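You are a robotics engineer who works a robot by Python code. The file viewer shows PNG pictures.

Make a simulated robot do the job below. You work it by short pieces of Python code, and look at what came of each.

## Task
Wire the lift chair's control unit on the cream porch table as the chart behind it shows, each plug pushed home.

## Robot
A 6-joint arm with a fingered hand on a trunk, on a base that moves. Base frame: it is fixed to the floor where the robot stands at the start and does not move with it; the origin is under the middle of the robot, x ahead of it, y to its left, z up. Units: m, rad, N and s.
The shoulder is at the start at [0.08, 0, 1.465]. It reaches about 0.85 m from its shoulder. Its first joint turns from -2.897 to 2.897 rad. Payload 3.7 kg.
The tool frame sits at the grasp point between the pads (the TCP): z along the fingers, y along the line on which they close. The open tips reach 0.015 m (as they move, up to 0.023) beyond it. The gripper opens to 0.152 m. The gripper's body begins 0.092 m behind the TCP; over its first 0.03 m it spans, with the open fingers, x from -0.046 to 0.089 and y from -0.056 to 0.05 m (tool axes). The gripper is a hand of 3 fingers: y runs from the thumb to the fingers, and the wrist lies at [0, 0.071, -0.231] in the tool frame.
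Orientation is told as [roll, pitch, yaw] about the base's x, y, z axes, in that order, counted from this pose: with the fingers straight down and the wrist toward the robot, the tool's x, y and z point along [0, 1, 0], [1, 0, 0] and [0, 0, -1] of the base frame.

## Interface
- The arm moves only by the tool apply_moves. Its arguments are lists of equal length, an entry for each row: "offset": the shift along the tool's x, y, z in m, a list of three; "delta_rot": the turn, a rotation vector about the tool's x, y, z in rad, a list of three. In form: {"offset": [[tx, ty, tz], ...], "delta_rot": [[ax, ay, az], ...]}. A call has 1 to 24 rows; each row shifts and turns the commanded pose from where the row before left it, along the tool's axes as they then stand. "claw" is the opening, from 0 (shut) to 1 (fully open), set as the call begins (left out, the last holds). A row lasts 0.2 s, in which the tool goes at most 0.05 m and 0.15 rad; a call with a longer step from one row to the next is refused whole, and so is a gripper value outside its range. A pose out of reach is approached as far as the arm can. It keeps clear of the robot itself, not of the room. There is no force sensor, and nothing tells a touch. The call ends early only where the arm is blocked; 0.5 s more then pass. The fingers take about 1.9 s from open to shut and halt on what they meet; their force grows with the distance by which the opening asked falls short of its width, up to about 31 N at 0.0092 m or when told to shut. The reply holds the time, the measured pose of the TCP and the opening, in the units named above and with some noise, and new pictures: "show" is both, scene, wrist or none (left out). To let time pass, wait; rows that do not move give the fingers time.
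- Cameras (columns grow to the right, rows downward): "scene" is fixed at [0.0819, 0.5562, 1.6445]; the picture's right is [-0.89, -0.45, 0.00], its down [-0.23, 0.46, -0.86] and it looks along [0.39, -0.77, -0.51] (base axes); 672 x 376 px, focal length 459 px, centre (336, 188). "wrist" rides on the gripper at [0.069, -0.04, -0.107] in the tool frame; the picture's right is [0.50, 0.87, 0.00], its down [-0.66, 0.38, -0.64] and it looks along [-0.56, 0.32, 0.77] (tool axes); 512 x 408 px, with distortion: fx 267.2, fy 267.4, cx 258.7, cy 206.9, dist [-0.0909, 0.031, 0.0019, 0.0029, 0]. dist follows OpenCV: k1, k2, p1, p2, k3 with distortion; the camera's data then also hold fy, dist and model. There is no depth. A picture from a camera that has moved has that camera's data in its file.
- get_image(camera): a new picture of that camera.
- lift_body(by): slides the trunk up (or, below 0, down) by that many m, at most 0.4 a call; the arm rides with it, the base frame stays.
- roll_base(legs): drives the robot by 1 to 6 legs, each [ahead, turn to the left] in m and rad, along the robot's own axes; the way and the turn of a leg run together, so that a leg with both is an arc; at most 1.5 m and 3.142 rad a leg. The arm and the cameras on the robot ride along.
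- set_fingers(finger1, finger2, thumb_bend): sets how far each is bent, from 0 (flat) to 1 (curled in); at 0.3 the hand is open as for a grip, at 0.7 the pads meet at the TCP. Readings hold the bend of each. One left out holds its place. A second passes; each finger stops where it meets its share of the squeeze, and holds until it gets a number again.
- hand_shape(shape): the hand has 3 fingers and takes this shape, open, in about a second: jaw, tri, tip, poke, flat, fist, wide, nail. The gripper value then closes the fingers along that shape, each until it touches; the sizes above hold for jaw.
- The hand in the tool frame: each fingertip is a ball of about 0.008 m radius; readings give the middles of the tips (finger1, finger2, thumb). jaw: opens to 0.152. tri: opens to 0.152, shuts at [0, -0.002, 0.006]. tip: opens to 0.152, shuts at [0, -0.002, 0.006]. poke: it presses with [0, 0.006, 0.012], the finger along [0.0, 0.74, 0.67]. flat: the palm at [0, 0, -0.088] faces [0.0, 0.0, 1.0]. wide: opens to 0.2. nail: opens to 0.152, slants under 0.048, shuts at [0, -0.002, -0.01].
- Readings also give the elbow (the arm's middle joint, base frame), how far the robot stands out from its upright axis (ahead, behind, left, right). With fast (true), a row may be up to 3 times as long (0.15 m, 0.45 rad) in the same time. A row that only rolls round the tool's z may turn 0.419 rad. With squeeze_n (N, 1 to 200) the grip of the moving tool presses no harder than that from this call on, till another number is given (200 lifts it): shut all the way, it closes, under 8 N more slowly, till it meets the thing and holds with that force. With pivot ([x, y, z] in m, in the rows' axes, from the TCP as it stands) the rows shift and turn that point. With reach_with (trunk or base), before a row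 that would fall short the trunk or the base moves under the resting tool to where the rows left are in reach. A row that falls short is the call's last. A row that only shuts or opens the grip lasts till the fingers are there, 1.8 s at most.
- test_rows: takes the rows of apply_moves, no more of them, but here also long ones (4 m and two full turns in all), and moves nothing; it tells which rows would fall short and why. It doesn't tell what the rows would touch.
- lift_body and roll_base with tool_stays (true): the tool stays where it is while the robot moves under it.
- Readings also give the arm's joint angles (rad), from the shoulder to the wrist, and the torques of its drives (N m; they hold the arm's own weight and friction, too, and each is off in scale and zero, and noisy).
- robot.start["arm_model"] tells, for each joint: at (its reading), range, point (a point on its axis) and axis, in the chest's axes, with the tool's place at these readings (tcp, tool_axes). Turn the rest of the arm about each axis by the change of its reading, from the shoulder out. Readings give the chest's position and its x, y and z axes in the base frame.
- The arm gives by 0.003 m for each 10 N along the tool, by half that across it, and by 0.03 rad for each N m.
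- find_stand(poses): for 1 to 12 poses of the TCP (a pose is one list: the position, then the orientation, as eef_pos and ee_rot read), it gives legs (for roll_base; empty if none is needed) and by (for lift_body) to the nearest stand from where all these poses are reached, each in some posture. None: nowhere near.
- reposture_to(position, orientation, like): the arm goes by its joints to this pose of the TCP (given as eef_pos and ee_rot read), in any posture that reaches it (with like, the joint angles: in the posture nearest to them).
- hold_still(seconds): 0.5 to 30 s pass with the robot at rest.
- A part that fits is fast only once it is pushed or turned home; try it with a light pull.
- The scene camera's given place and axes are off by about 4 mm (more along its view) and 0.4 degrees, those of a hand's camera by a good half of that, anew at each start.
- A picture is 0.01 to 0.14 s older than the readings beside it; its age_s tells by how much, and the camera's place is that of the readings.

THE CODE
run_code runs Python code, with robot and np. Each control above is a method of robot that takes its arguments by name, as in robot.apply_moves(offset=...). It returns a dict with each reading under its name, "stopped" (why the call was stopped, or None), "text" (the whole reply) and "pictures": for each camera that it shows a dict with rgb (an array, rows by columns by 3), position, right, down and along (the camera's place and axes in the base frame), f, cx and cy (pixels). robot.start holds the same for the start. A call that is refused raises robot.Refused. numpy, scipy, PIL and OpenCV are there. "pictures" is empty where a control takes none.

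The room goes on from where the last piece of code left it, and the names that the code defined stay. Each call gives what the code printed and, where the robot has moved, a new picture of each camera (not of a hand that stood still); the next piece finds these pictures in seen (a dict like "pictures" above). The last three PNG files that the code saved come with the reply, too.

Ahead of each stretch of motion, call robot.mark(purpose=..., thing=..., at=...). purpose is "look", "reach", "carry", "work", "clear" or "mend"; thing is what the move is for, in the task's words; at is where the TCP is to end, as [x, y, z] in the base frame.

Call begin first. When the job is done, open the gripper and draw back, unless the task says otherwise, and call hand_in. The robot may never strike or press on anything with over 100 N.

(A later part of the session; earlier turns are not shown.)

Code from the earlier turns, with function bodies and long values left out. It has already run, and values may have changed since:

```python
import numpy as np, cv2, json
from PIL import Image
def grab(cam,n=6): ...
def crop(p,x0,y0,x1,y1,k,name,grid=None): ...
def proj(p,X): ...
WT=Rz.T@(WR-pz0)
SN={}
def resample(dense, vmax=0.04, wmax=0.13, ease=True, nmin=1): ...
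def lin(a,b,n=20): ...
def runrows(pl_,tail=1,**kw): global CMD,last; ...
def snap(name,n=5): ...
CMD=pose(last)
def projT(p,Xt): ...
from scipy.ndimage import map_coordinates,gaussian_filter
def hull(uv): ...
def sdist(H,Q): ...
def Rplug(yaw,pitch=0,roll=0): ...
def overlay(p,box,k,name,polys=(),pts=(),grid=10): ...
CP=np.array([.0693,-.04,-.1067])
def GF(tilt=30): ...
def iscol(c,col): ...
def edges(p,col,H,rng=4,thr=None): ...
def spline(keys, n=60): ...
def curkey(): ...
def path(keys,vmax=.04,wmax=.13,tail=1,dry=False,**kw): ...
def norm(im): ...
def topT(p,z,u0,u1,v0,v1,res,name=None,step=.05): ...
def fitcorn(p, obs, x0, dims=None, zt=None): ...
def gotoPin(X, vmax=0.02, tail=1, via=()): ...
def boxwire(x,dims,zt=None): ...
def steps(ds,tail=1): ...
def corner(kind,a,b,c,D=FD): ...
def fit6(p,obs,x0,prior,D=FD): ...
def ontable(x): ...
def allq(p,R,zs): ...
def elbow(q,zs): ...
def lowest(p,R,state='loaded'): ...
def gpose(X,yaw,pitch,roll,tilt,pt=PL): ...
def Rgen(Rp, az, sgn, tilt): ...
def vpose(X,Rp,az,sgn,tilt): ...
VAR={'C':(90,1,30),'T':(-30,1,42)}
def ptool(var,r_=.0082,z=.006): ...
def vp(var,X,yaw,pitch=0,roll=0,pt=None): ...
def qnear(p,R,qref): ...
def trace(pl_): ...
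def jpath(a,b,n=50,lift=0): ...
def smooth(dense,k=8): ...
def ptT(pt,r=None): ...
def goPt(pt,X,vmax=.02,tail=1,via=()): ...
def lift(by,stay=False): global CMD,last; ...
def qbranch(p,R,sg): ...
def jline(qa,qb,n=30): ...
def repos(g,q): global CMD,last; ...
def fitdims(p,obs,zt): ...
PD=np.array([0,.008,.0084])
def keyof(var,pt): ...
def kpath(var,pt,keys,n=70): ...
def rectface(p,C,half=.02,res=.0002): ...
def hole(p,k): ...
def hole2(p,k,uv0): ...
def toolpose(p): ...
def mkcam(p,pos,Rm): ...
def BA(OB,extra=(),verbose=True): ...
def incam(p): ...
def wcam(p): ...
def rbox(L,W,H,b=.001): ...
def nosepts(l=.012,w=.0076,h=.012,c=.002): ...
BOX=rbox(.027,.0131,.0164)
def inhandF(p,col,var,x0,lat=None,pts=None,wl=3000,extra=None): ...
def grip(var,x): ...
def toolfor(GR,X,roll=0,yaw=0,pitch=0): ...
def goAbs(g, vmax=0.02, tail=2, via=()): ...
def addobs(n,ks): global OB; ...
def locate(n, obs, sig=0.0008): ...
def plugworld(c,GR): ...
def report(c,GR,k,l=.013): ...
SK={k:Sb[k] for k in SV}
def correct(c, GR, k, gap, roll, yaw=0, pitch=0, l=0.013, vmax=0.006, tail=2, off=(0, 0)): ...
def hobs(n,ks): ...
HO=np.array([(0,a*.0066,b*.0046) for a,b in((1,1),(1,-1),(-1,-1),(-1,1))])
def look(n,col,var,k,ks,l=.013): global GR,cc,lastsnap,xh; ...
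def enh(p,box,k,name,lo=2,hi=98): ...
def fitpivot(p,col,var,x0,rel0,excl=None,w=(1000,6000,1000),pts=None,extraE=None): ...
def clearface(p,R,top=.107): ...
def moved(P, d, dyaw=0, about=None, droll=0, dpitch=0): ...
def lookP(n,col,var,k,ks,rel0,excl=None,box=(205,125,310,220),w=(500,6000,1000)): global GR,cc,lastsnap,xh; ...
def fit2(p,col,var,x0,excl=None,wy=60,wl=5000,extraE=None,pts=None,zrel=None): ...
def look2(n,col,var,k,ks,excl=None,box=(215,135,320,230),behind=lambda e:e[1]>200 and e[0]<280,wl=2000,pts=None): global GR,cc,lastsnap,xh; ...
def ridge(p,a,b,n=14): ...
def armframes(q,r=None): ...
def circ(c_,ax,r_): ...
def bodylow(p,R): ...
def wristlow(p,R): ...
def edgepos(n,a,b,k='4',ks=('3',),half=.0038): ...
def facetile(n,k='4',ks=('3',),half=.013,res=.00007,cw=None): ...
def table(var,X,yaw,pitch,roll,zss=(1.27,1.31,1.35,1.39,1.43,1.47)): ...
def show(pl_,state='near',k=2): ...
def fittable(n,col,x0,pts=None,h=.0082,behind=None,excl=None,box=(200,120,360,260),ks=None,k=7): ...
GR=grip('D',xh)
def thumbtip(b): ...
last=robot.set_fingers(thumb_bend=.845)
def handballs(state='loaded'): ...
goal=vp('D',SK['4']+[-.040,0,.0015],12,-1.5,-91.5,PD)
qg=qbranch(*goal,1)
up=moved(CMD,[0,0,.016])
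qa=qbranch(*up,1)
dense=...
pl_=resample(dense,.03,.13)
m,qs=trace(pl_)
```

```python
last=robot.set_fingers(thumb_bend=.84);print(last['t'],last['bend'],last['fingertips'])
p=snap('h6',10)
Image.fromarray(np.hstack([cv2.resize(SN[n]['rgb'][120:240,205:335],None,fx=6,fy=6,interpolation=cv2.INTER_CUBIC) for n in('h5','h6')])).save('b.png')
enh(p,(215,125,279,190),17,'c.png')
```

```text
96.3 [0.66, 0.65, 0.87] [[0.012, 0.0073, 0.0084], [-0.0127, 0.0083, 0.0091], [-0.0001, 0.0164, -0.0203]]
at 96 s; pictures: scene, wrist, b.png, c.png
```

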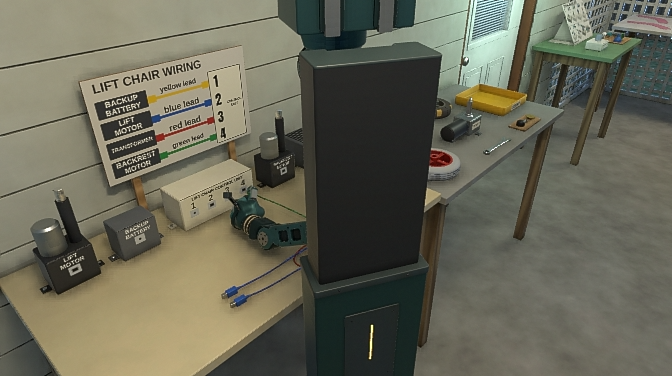

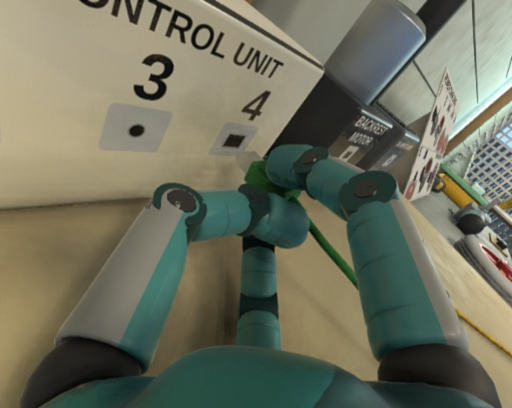

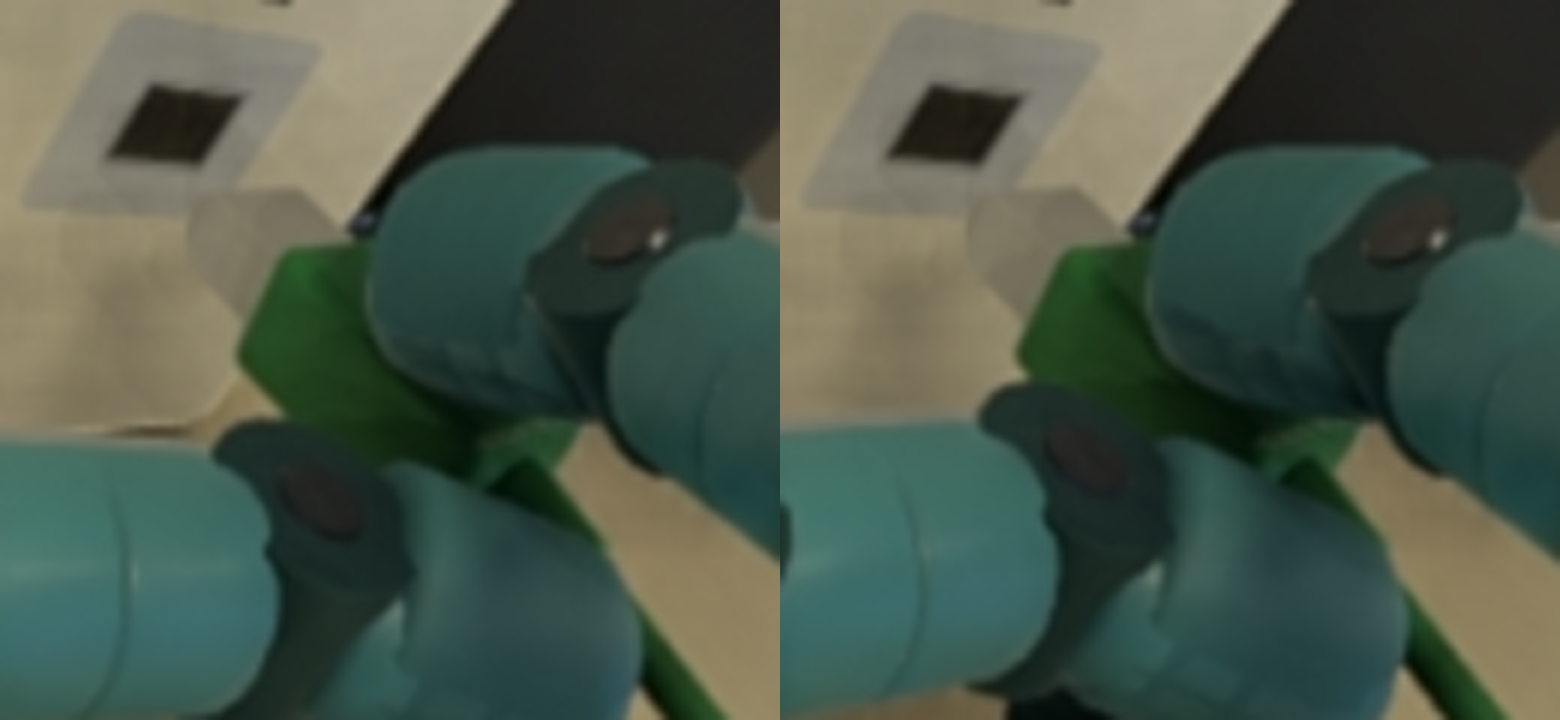

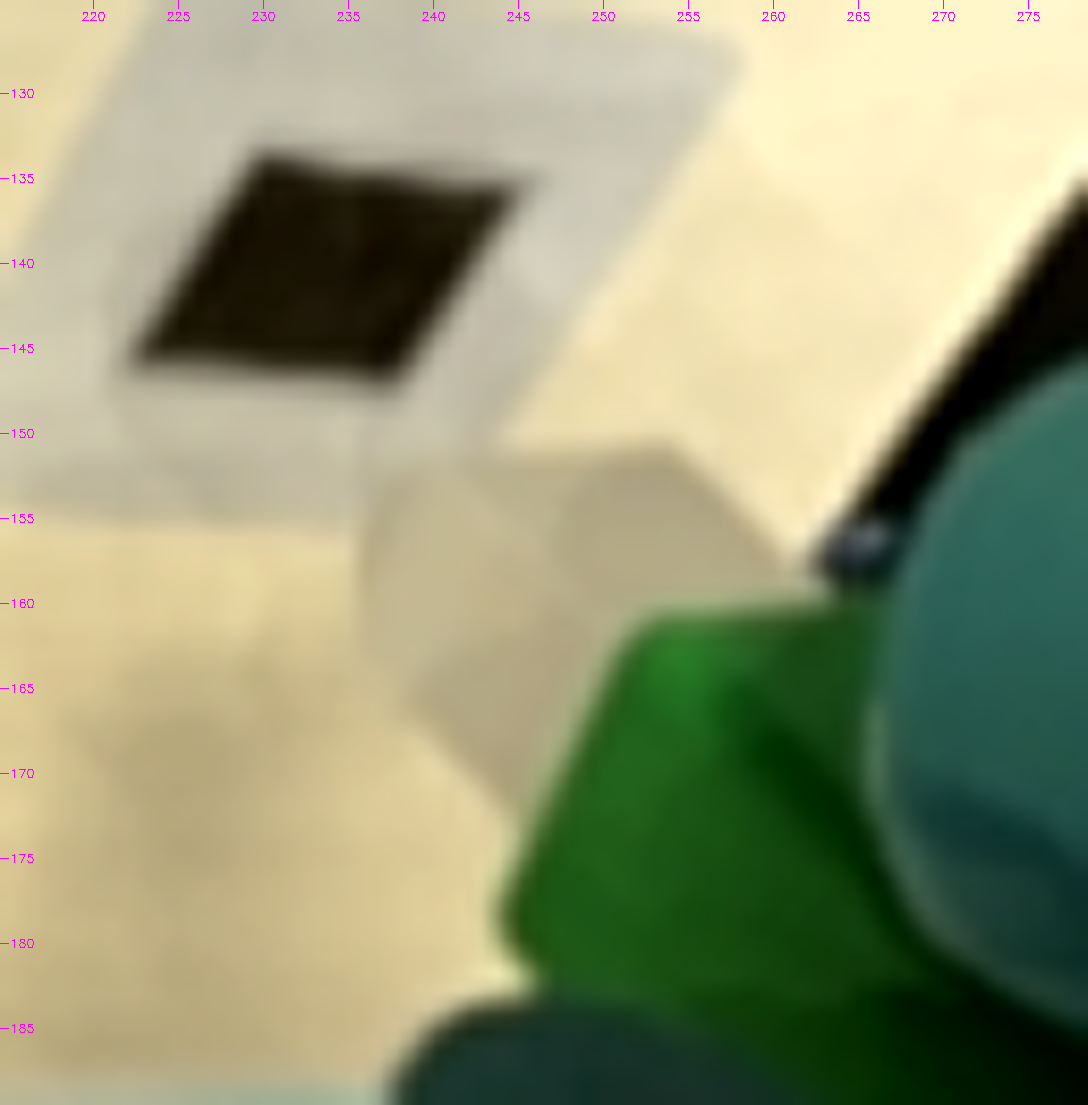

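```python
def nose(L=.0125,lc=.0025,c1=.002,c2=.0006,w=.004,h=.006):
    return np.array([[x_,sy*a,sz*b] for x_,a,b in((0,w,h),(L-lc,w,h),(L,w-c1,h-c2)) for sy in(1,-1) for sz in(1,-1)])
NOSE=nose()
p=SN['h6'];lastsnap=p;p['behind']=lambda e:False
cc=locate('h6',hobs('h6',['3','4']))
nE=[(254.8,151.8),(258,155),(260,157.2),(243,151.7),(250,151.2),(239,166.5),(243,170.8),(235.8,158),(236.2,162)]
a=np.radians(-12);x0=np.r_[np.array([-.001,0,-.0115])-Rplug(0,a,0)@[-.0145,0,.002],0,a,0]
for wy,wl in[(20,500),(20,4000),(100,4000),(50,3000)]:
    xh,c,md,E=fit2(p,'g','D',x0,lambda e:e[0]<297 and e[1]>182.5 or e[1]>197.5 or e[0]>301.5,wy=wy,wl=wl,extraE=nE);GR=grip('D',xh);report(cc,GR,'4',.0125)
overlay(c,(215,125,320,220),11,'a.png',[hull(proj(c,md(xh))),hull(proj(c,md(xh,NOSE))),projT(cc,SK['4']+HO)],list(E)+nE)
print(GR[1].T@(np.array(last['fingertips'][2])-GR[0])*1e3)
```

```text
cam corr [-0.603  0.889 -0.92 ] [ 0.036  0.018 -0.005] res 0.05039687688554295
front [ 14.031   2.335 -18.052] ypr [ 2.995 -8.709 -0.089] 35 cost 2.98 rel [-15.664  -1.216   4.028]
front-sock [-24.245  -0.87    0.296] tip-sock [-11.805  -0.129  -0.679] yaw,pitch,roll [  3.408  -4.474 -91.954]
front [ 13.528   1.564 -16.743] ypr [ 4.375 -8.39  -0.18 ] 35 cost 4.12 rel [-14.921  -0.13    2.899]
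front-sock [-24.994   0.323   1.055] tip-sock [-12.585   1.122  -0.219] yaw,pitch,roll [  3.681  -5.849 -92.225]
front [ 13.504   0.695 -15.195] ypr [ 0.465 -3.052  1.163] 36 cost 8.11 rel [-14.432  -0.174   2.738]
front-sock [-25.324   1.853   1.893] tip-sock [-12.991   3.837   1.432] yaw,pitch,roll [  9.14   -2.11  -90.113]
front [ 13.595   1.174 -15.944] ypr [ 1.803 -4.816  1.113] 36 cost 7.05 rel [-14.679  -0.313   3.032]
front-sock [-25.089   1.128   1.427] tip-sock [-12.713   2.723   0.685] yaw,pitch,roll [  7.343  -3.403 -90.341]
[-40.726   0.513  18.484]
at 96 s; pictures: a.png
```

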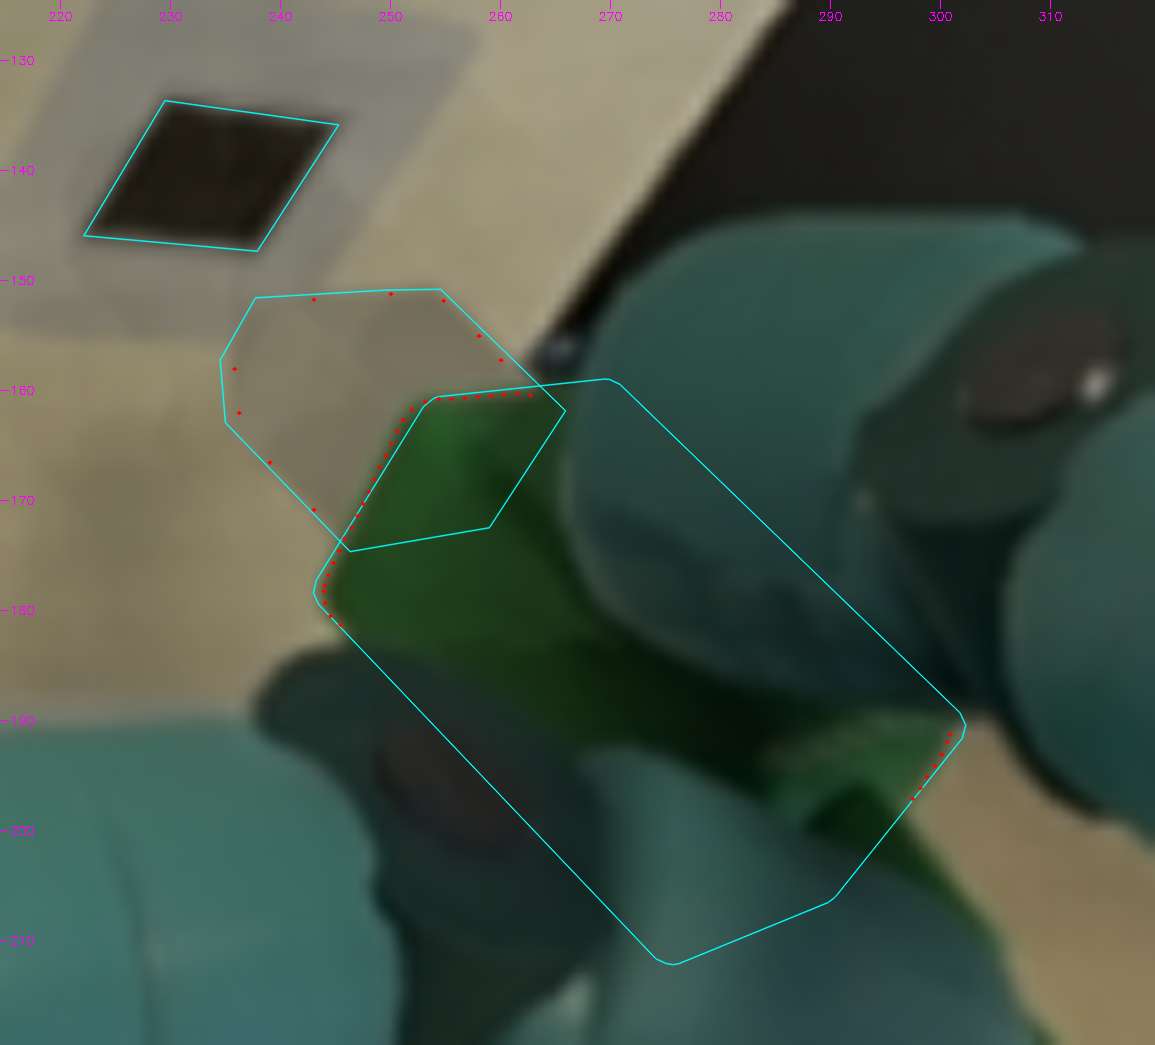

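```python
xh,c,md,E=fit2(p,'g','D',x0,lambda e:e[0]<297 and e[1]>182.5 or e[1]>197.5 or e[0]>301.5,wy=20,wl=1500,extraE=nE);GR=grip('D',xh);d=report(cc,GR,'4',.0125)
tipT=GR[0]+GR[1][:,0]*.0125
g=moved(CMD,np.array([-.0012,0,0])-d,-1.5,tipT,1,1);print(bodylow(*g),wristlow(*g))
robot.mark(purpose='work',thing='green lead plug into socket 4',at=g[0].tolist())
runrows(resample(lin(CMD,g),.005),tail=2)
p=lastsnap=snap('h7',10);print(last['bend'],last['fingertips']);cc=locate('h7',hobs('h7',['3']));report(cc,GR,'4',.0125)
c=incam(p);md=lambda x,pp=BOX:(pp@Rplug(*x[3:6]).T+x[:3])@Rgen(np.eye(3),*VAR['D'])
overlay(c,(215,125,320,220),11,'a.png',[hull(proj(c,md(xh))),hull(proj(c,md(xh,NOSE))),projT(cc,SK['4']+HO)])
enh(p,(220,130,284,190),17,'b.png')
```

```text
front [ 13.801   2.002 -17.462] ypr [ 3.997 -8.538 -0.148] 36 cost 3.91 rel [-15.333  -0.642   3.526]
front-sock [-24.587  -0.333   0.624] tip-sock [-12.167   0.436  -0.568] yaw,pitch,roll [  3.545  -5.47  -92.151]
5.8 (np.float64(12.0), array([-0.7 , -0.12,  0.  ,  1.2 ,  0.43,  0.53,  1.18]))
t 97.8 err mm(uvz) [-0.3 -0.1 -0.7] rot deg [-0.14  0.    0.12] q [-0.7, -0.12, 0.0, 1.199, 0.433, 0.531, 1.175]
[0.66, 0.65, 0.85] [[0.012, 0.0073, 0.0084], [-0.0127, 0.0083, 0.0091], [-0.0001, 0.0164, -0.0203]]
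cam corr [0.266 0.229 0.142] [-0.    -0.006  0.007] res 0.006990317984673311
front-sock [-13.106  -0.502  -0.474] tip-sock [-0.648 -0.055 -1.396] yaw,pitch,roll [  2.054  -4.231 -91.62 ]
at 98 s; pictures: scene, wrist, a.png, b.png
```

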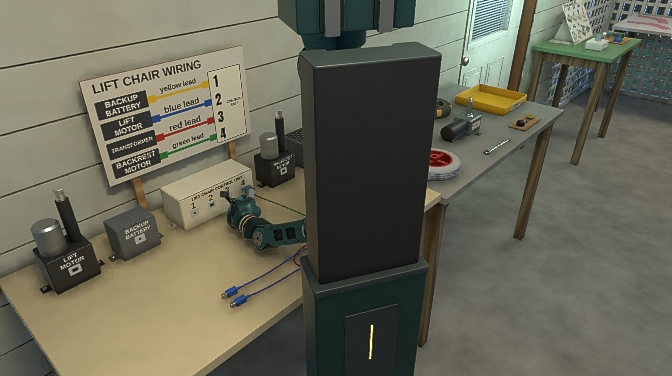

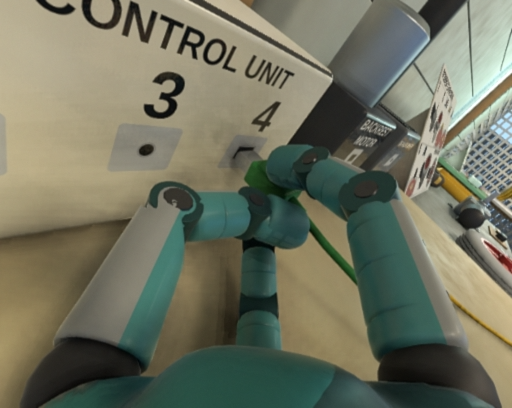

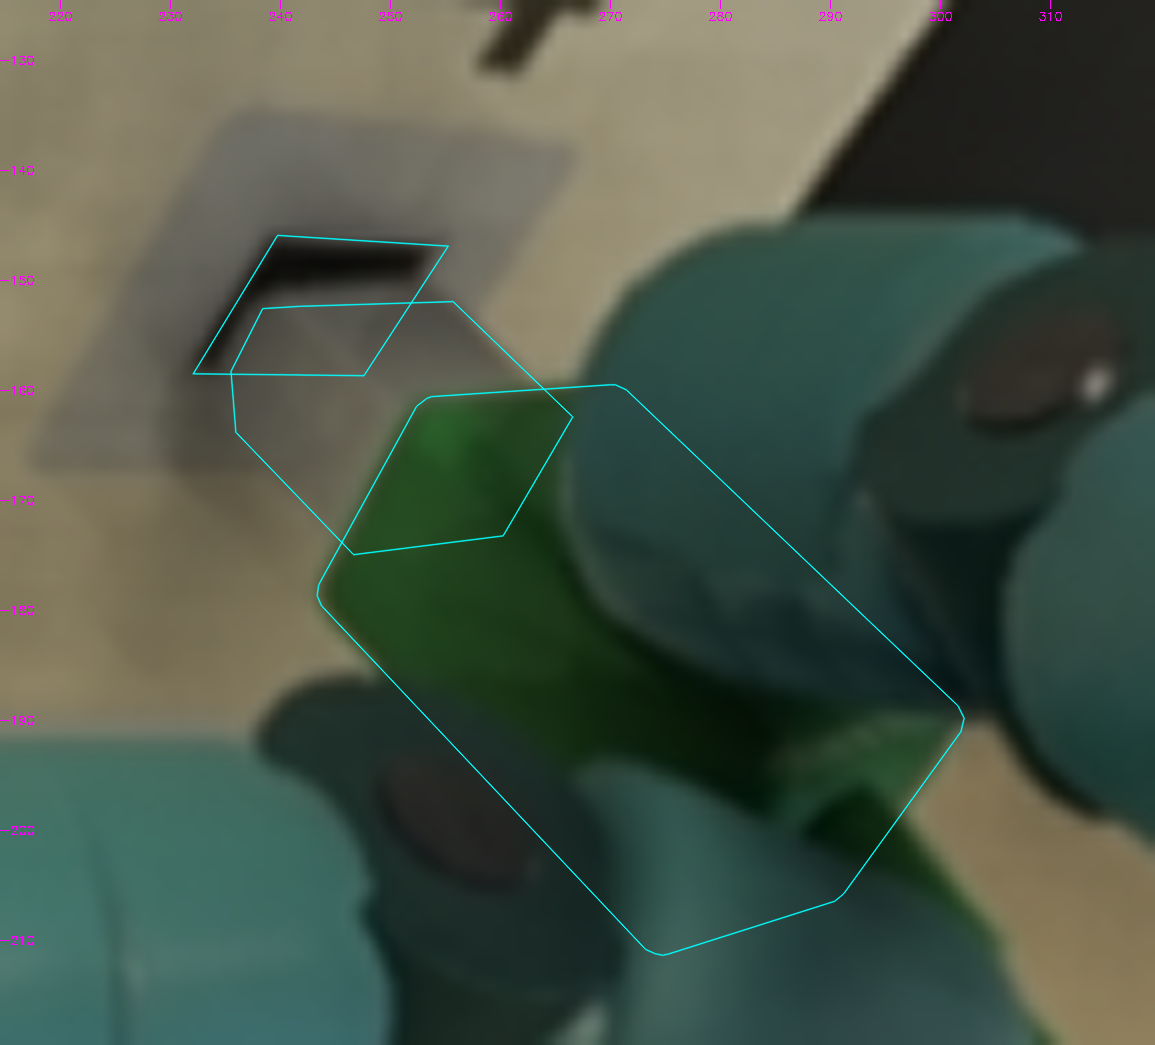

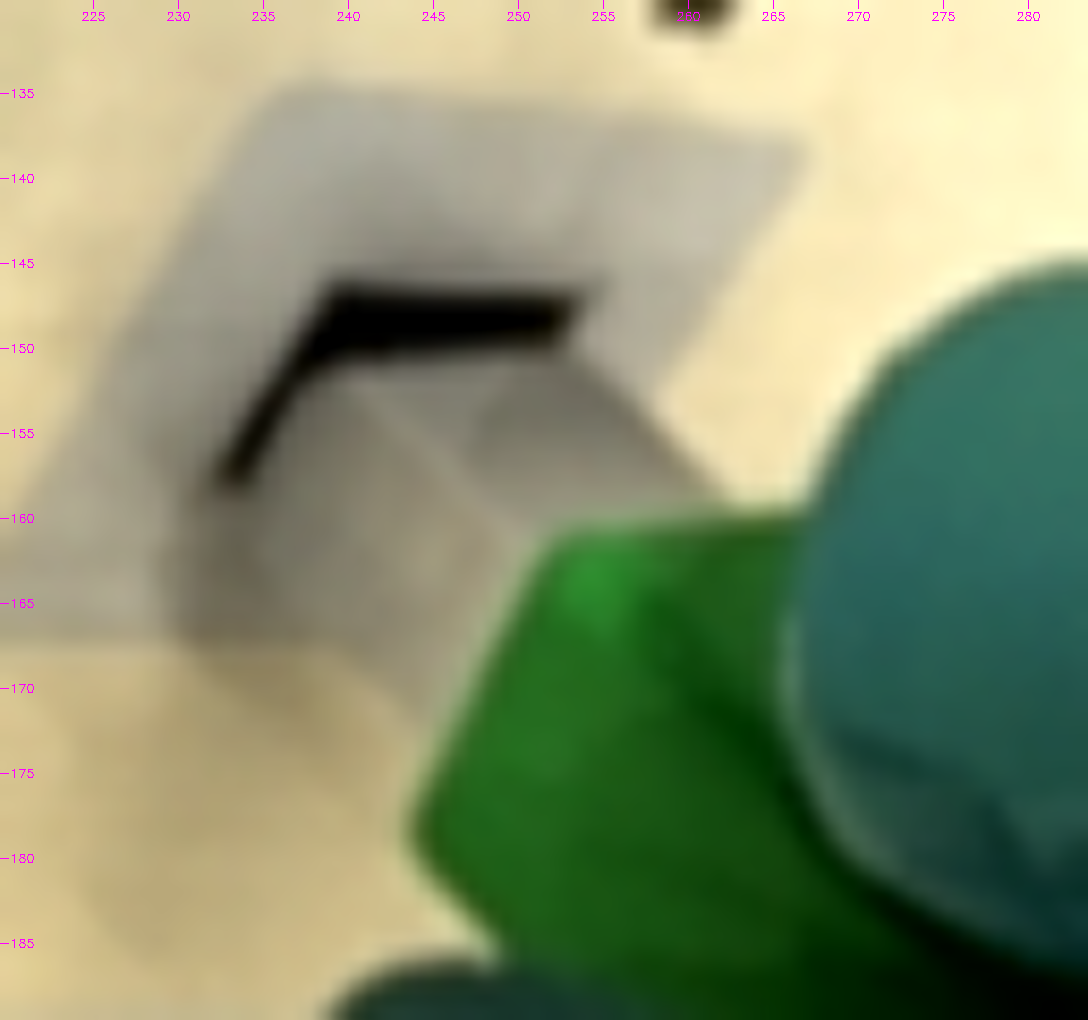

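```python
def gedge(p,a,b,n=8,rng=2.5):
    # sub-pixel edge points between a and b, by the strongest colour step across the line
    im=p['rgb'].astype(float);a=np.array(a,float);b=np.array(b,float);d=(b-a)/np.linalg.norm(b-a);nn=np.array([-d[1],d[0]]);s=np.arange(-rng-1,rng+1.01,.1);P_=[]
    for t in np.linspace(0,1,n):
        q=a+(b-a)*t;v=0
        for o in(-.7,0,.7):
            X=q+o*d+s[:,None]*nn;v=v+np.stack([map_coordinates(im[...,c],[X[:,1],X[:,0]],order=3) for c in range(3)],1)
        g=np.abs(np.gradient(v@[.3,.59,.11]));g[:10]=0;g[-10:]=0;k=g.argmax();w=np.clip(g-.6*g.max(),0,None)*(np.abs(s-s[k])<1.2);P_.append(q+nn*(w*s).sum()/w.sum())
    return P_
p=SN['h7'];c=incam(p)
NE7=gedge(p,(254.5,152),(260,157.2),4,1.5)+gedge(p,(241,150.7),(250.5,150.3),4,1.5)+gedge(p,(234.3,157),(237,152.7),2,1)+gedge(p,(240.5,168.2),(243,171),2,1.5)
HE7=gedge(p,(241,146.2),(252,146.7),4,1.5)+gedge(p,(233,156),(238,147.8),4,1.2)
q=SN['h6'];NE6=gedge(q,(255,152),(260,157.2),4,1.5)+gedge(q,(243,151.7),(251,151.2),4,1.5)+gedge(q,(235.8,157),(236.1,162),2,1.5)+gedge(q,(239,166.5),(243,170.8),3,1.5)
HE6=gedge(q,(232,133.9),(243,135.3),4,1.5)+gedge(q,(223.5,143.7),(228,135.7),4,1.2)+gedge(q,(225,146),(236,147),4,1.5)+gedge(q,(239.3,145),(244,137.7),4,1.2)
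c6=locate('h6',hobs('h6',['3','4']));print('hole resid h6',np.round(sdist(hull(projT(c6,SK['4']+HO)),np.array(HE6)),2))
print('hole resid h7',np.round(sdist(hull(projT(cc,SK['4']+HO)),np.array(HE7)),2))
for L_,c1 in[(.0125,.002),(.012,.0015),(.0115,.0012)]:
    NOSE=nose(L=L_,lc=.002,c1=c1)
    for wl in(500,3000):
        p['behind']=lambda e:False
        x_,c,md,E=fit2(p,'g','D',xh,lambda e:e[0]<297 and e[1]>184.5 or e[1]>197.5 or e[0]>301.5,wy=15,wl=wl,extraE=NE7*2);report(cc,grip('D',x_),'4',L_)
        print(np.round(sdist(hull(proj(c,md(x_,NOSE))),np.array(NE7)),1))
overlay(c,(225,135,275,190),20,'a.png',[hull(proj(c,md(x_))),hull(proj(c,md(x_,NOSE))),projT(cc,SK['4']+HO)],list(E)+NE7+HE7)
```

```text
cam corr [-0.603  0.889 -0.92 ] [ 0.036  0.018 -0.005] res 0.05039687688554295
hole resid h6 [ 0.07 -0.12 -0.23  0.01 -0.02 -0.03 -0.1  -0.17 -0.35 -0.24 -0.31 -0.42 -0.11 -0.09 -0.18 -0.09]
hole resid h7 [-0.41 -0.49 -0.29 -0.05  0.5   0.55  0.44  0.38]
front [ 13.868   1.459 -16.408] ypr [ 1.722 -4.471 -0.215] 40 cost 2.82 rel [-14.977  -0.682   3.551]
front-sock [-13.233   0.555   0.053] tip-sock [-0.814  1.899 -0.396] yaw,pitch,roll [  6.174  -2.058 -91.203]
[-0.2 -0.1 -0.1 -0.1  0.3  0.4  0.3  0.2 -0.  -0.1  0.  -0.2]
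front [ 13.591   1.063 -15.749] ypr [ 2.268 -4.487  0.081] 40 cost 3.09 rel [-14.64   -0.14    2.916]
front-sock [-13.626   1.157   0.442] tip-sock [-1.21   2.494 -0.126] yaw,pitch,roll [  6.148  -2.602 -90.951]
[-0.2 -0.1 -0.1 -0.1  0.2  0.3  0.3  0.2 -0.1 -0.2 -0.  -0.2]
front [ 13.761   1.116 -15.754] ypr [ 1.164 -3.078  0.166] 39 cost 3.18 rel [-14.73   -0.461   3.272]
front-sock [-13.458   1.183   0.387] tip-sock [-1.567  2.765  0.068] yaw,pitch,roll [  7.577  -1.524 -90.741]
[-0.2 -0.  -0.  -0.1  0.2  0.2  0.1  0.   0.2  0.3 -0.1 -0.3]
front [ 13.595   0.848 -15.315] ypr [ 1.68  -2.875 -0.025] 39 cost 3.2 rel [-14.526  -0.078   2.893]
front-sock [-13.701   1.588   0.65 ] tip-sock [-1.819  3.209  0.223] yaw,pitch,roll [  7.772  -2.043 -90.954]
[-0.1 -0.  -0.1 -0.1  0.2  0.2  0.1  0.   0.2  0.1 -0.2 -0.4]
front [ 13.667   0.835 -15.22 ] ypr [ 0.857 -2.15   0.472] 38 cost 4.31 rel [-14.554  -0.245   2.981]
front-sock [-13.648   1.695   0.661] tip-sock [-2.277  3.396  0.414] yaw,pitch,roll [  8.51   -1.231 -90.399]
[-0.1  0.  -0.  -0.   0.2  0.2  0.  -0.1  0.7  0.8 -0.2 -0.4]
front [ 13.581   0.687 -14.976] ypr [ 1.213 -1.985  0.159] 39 cost 4.37 rel [-14.45   -0.026   2.78 ]
front-sock [-13.777   1.921   0.806] tip-sock [-2.412  3.654  0.487] yaw,pitch,roll [  8.669  -1.59  -90.721]
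[-0.1  0.  -0.  -0.1  0.2  0.2  0.  -0.1  0.6  0.7 -0.3 -0.4]
at 98 s; pictures: a.png
```

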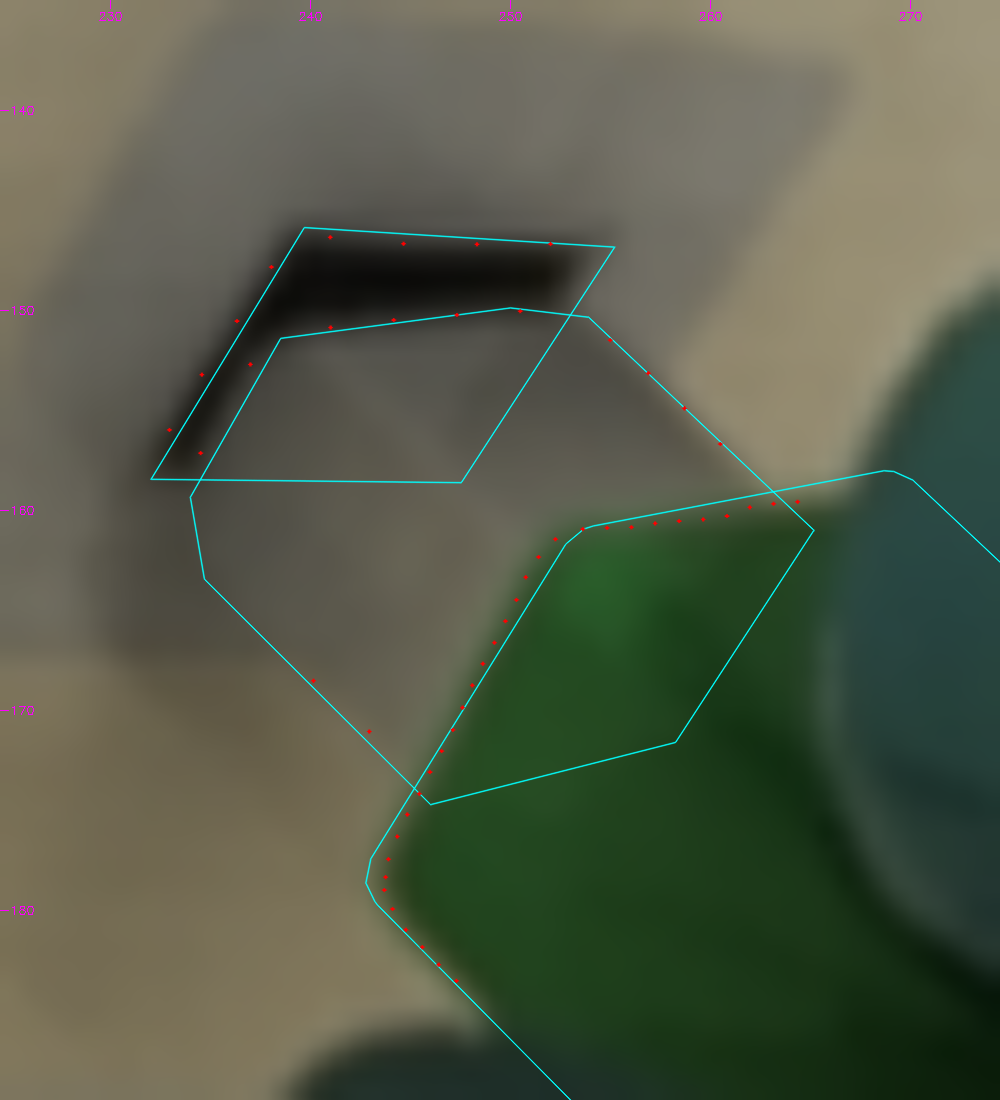

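```python
NOSE=nose(L=.0125,lc=.002,c1=.002)
xh,c,md,E=fit2(p,'g','D',xh,lambda e:e[0]<297 and e[1]>184.5 or e[1]>197.5 or e[0]>301.5,wy=15,wl=500,extraE=NE7*2);GR=grip('D',xh)
steps([[0,-.0016,.0002],[.0018,0,0]],tail=2)
def look3(n,k='4',ks=('3',),var='D',box=(220,130,284,190),L=.0125):
    global lastsnap,cc
    p=lastsnap=snap(n,12);print(last['bend'],last['fingertips'],last['joint torques']);cc=locate(n,hobs(n,ks));report(cc,GR,k,L)
    c=incam(p);md=lambda x,pp=BOX:(pp@Rplug(*x[3:6]).T+x[:3])@Rgen(np.eye(3),*VAR[var])
    overlay(c,(box[0]-5,box[1]-5,box[0]+100,box[1]+90),11,'a.png',[hull(proj(c,md(xh))),hull(proj(c,md(xh,NOSE))),projT(cc,SK[k]+HO)])
    enh(p,box,17,'b.png');Image.fromarray(facetile(n,k,cw=cc,res=.00004)).save('c.png')
look3('h8')
```

```text
front [ 13.868   1.459 -16.408] ypr [ 1.722 -4.471 -0.215] 40 cost 2.82 rel [-14.977  -0.682   3.551]
t 99.4 err mm(uvz) [-1.5 -0.5 -1.5] rot deg [-0.14  0.    0.12] q [-0.686, -0.119, 0.0, 1.196, 0.408, 0.527, 1.197]
[0.66, 0.65, 0.86] [[0.012, 0.0073, 0.0084], [-0.0127, 0.0083, 0.0091], [-0.0001, 0.0164, -0.0203]] [-0.41, 5.94, -1.86, 6.69, -0.69, 0.91, -0.16]
cam corr [0.479 0.413 0.266] [-0.    -0.011  0.012] res 0.012548199174545971
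front-sock [-12.82   -1.986   0.129] tip-sock [-0.399 -0.648 -0.311] yaw,pitch,roll [  6.146  -2.018 -91.256]
at 99 s; pictures: scene, wrist, a.png, b.png, c.png
```

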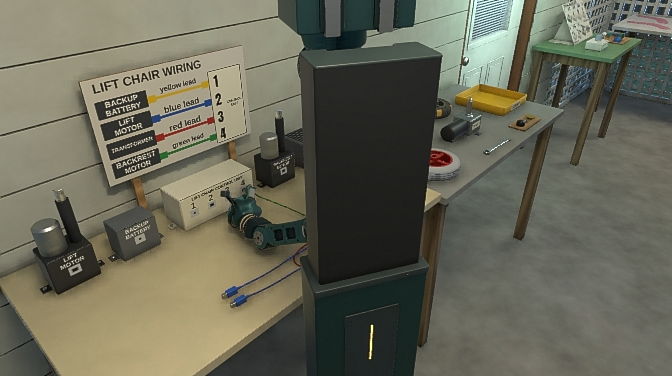

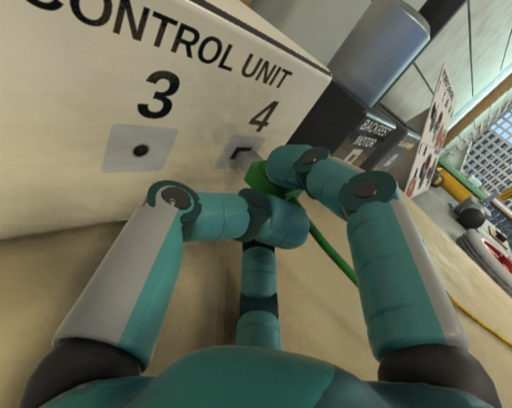

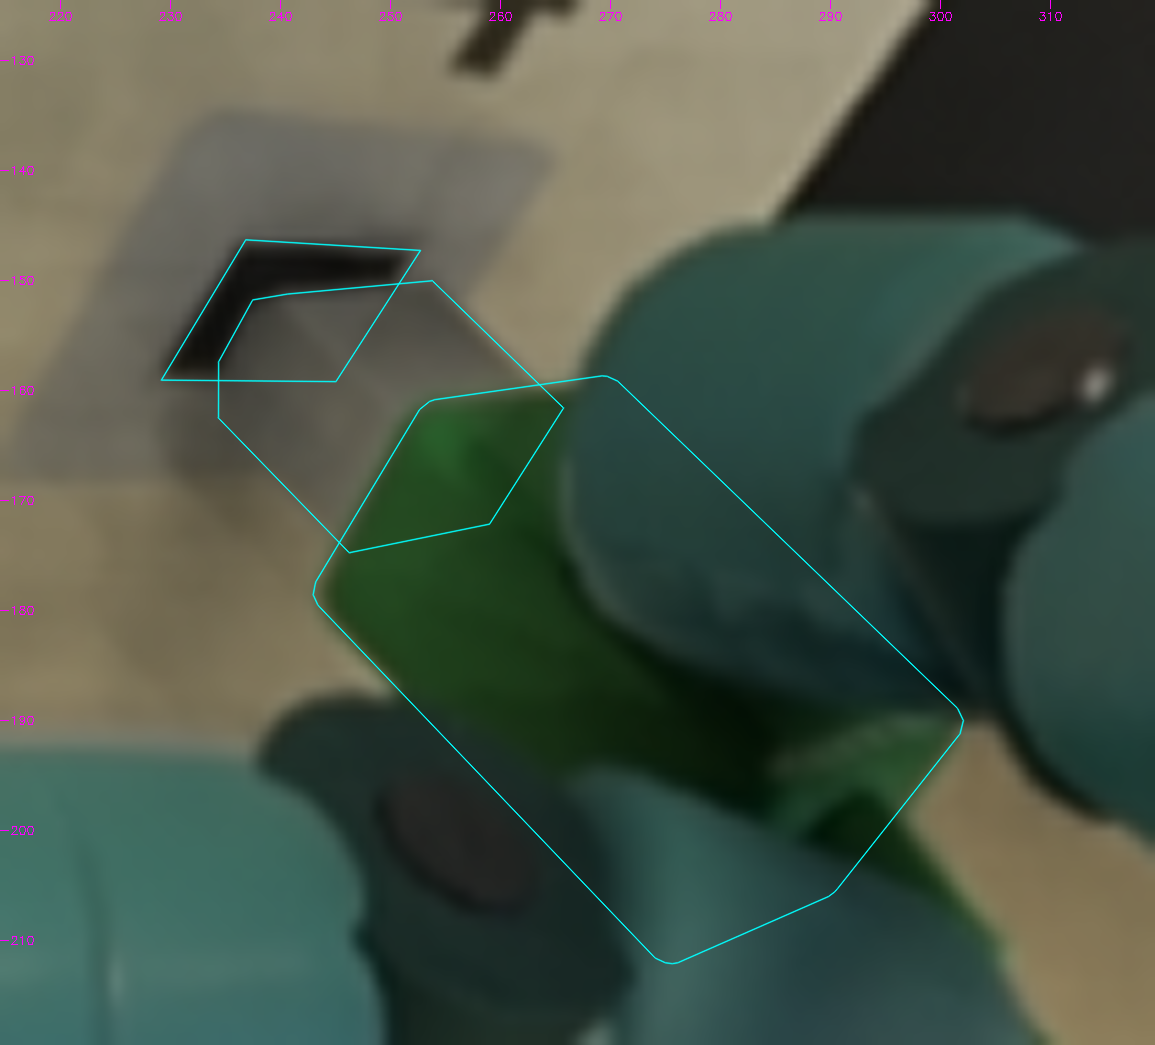

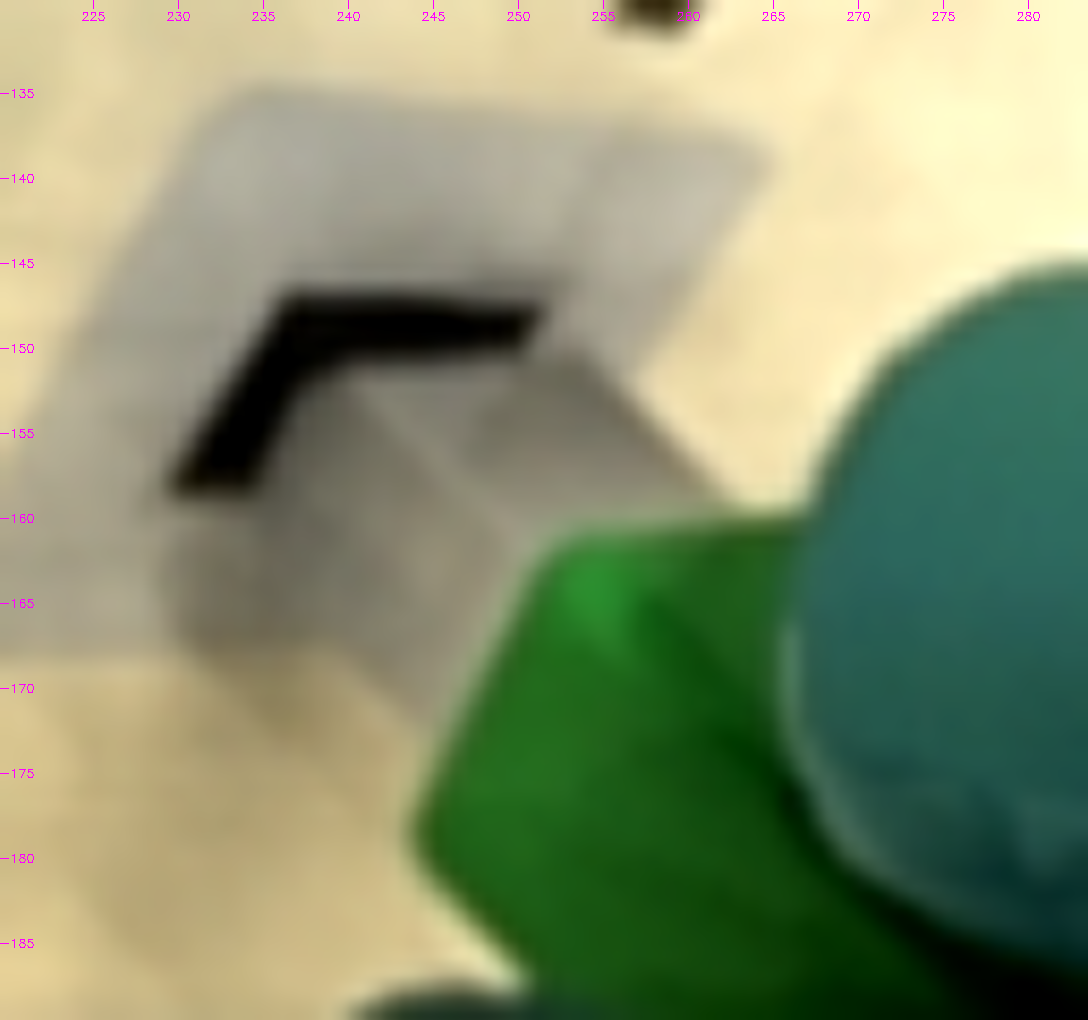

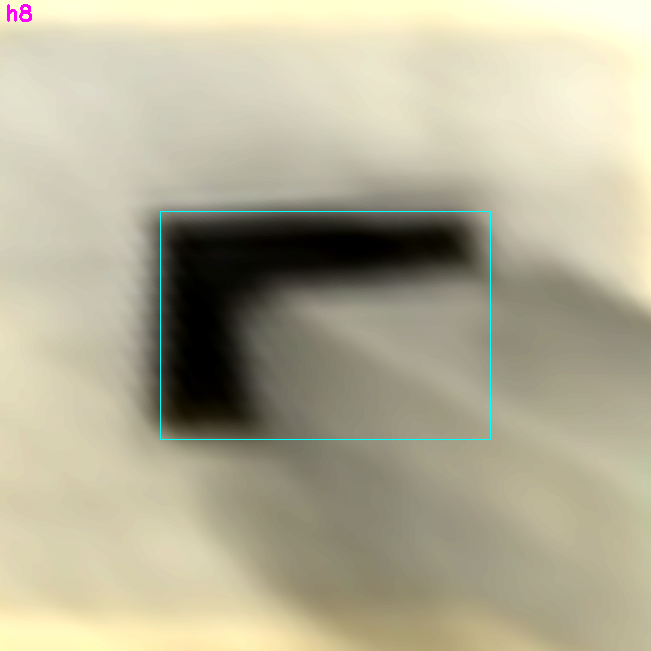

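```python
steps([[.002,.0002,0],[.002,0,0]],tail=2)
look3('h9')
```

```text
t 100.3 err mm(uvz) [-4.5  0.6 -0.9] rot deg [-0.14  0.    0.  ] q [-0.689, -0.112, 0.0, 1.187, 0.417, 0.531, 1.189]
[0.67, 0.65, 0.86] [[0.012, 0.0073, 0.0084], [-0.0127, 0.0083, 0.0091], [-0.0001, 0.0164, -0.0203]] [-0.48, 7.77, -1.96, 7.3, -0.82, 0.82, -0.18]
cam corr [-0.034  0.407 -0.363] [0.011 0.004 0.006] res 0.011217258024856847
front-sock [-11.499  -1.187  -0.173] tip-sock [ 0.923  0.128 -0.632] yaw,pitch,roll [  6.041  -2.105 -91.194]
at 109 s; pictures: scene, wrist, a.png, b.png, c.png
```

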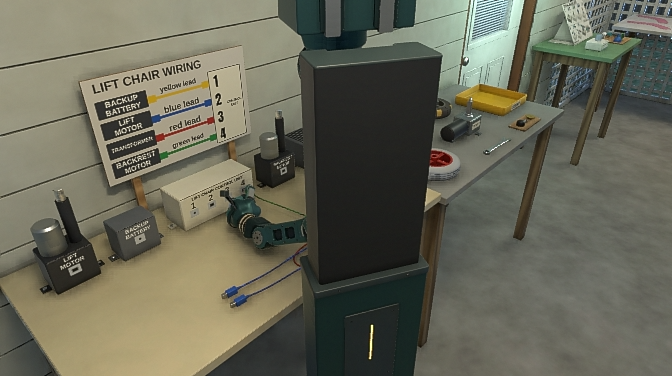

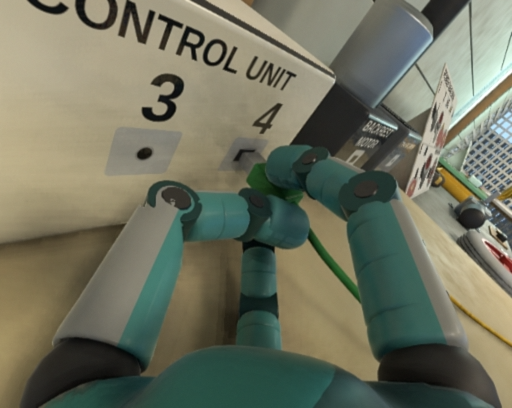

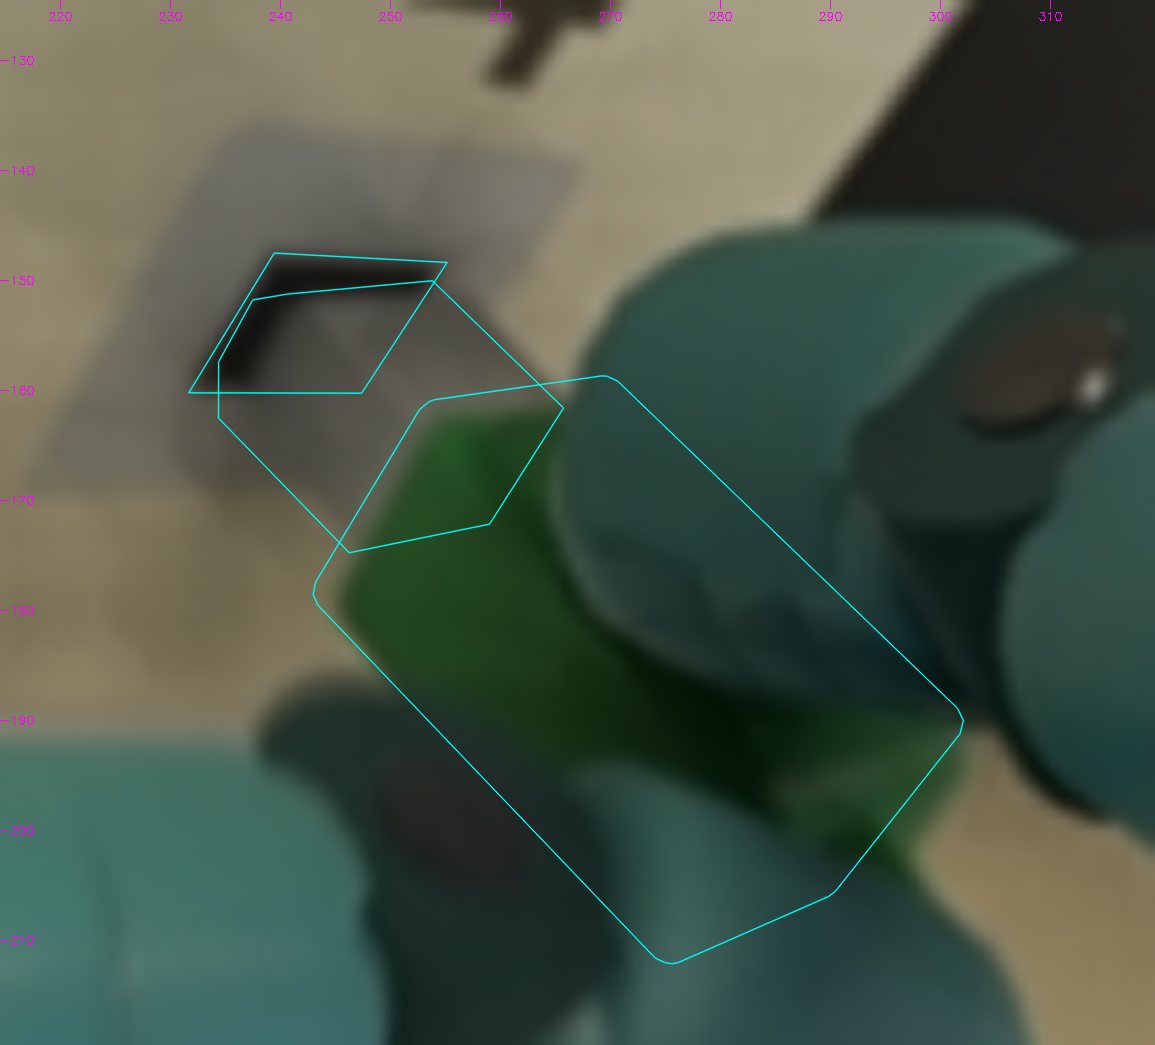

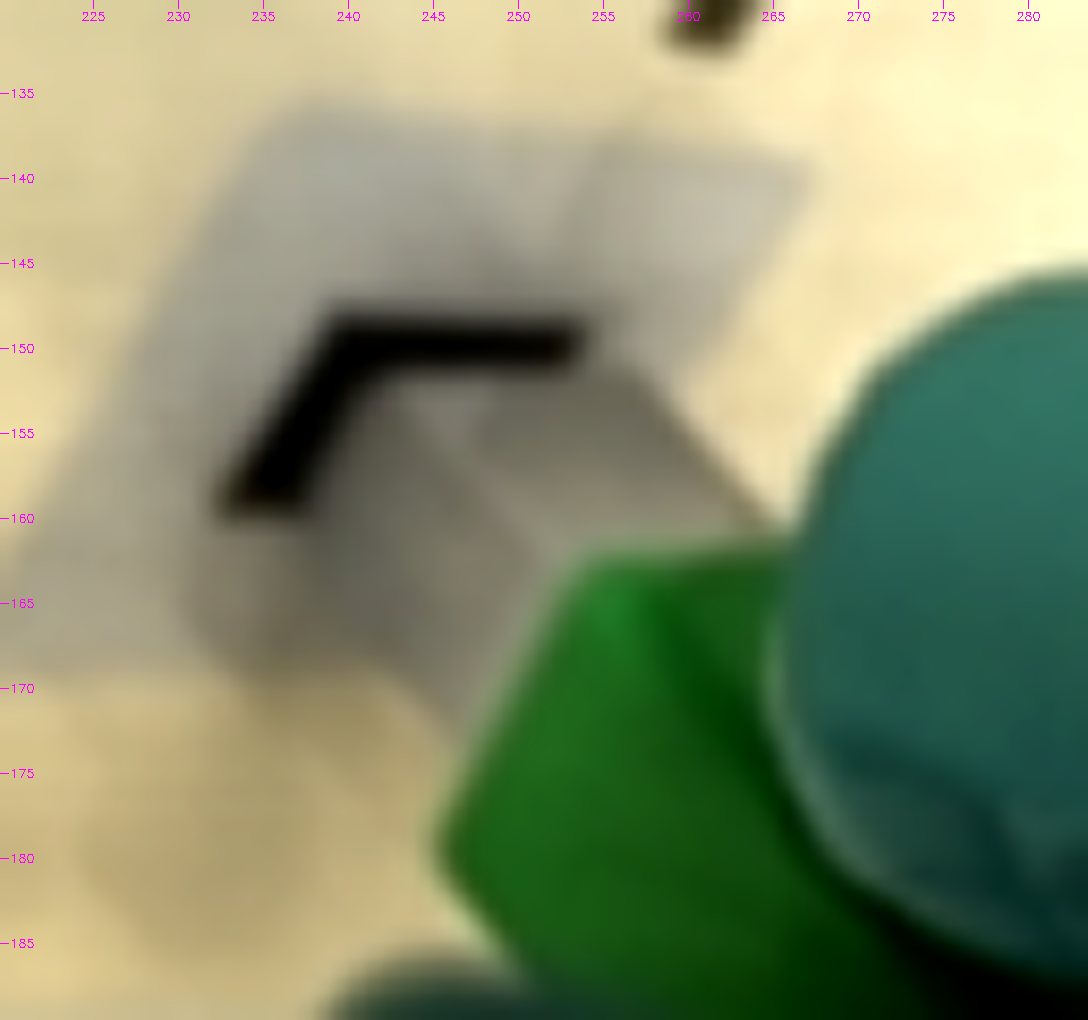

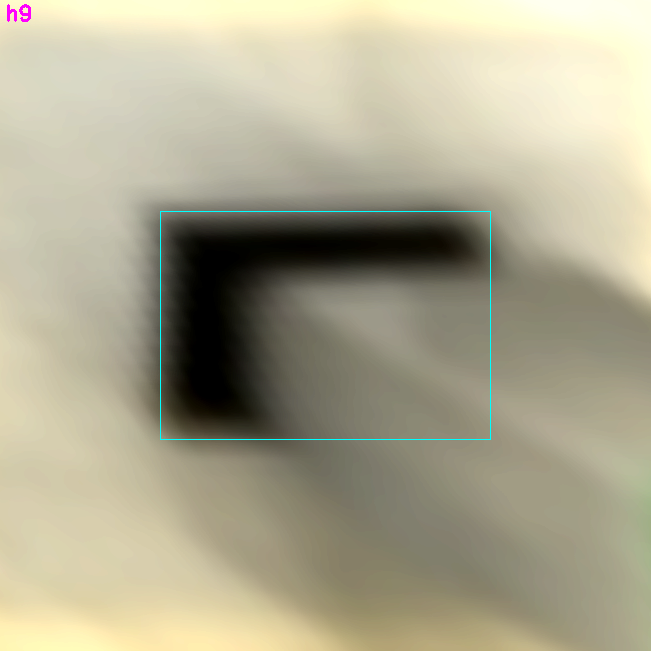

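```python
def snap2(n,k=8):
    r=robot.get_image(camera='wrist');p=grab('wrist',k);p['r']=last;SN[n]=p;return p
r=robot.get_image(camera='wrist');print(r.keys());print(r.get('text'))
p=snap2('h10',8);cc=locate('h10',hobs('h10',['3']));c=incam(p)
overlay(c,(215,125,320,220),11,'a.png',[hull(proj(c,md(xh))),hull(proj(c,md(xh,NOSE))),projT(cc,SK['4']+HO)])
enh(p,(220,130,284,190),17,'b.png');Image.fromarray(np.hstack([facetile(n) for n in('h7','h8','h10')])).save('c.png')
```

```text
dict_keys(['stopped', 'text', 'taken', 'pictures'])
taken
cam corr [ 0.165  0.559 -0.245] [ 0.01  -0.001  0.011] res 0.015362026346593893
at 111 s; pictures: a.png, b.png, c.png
```

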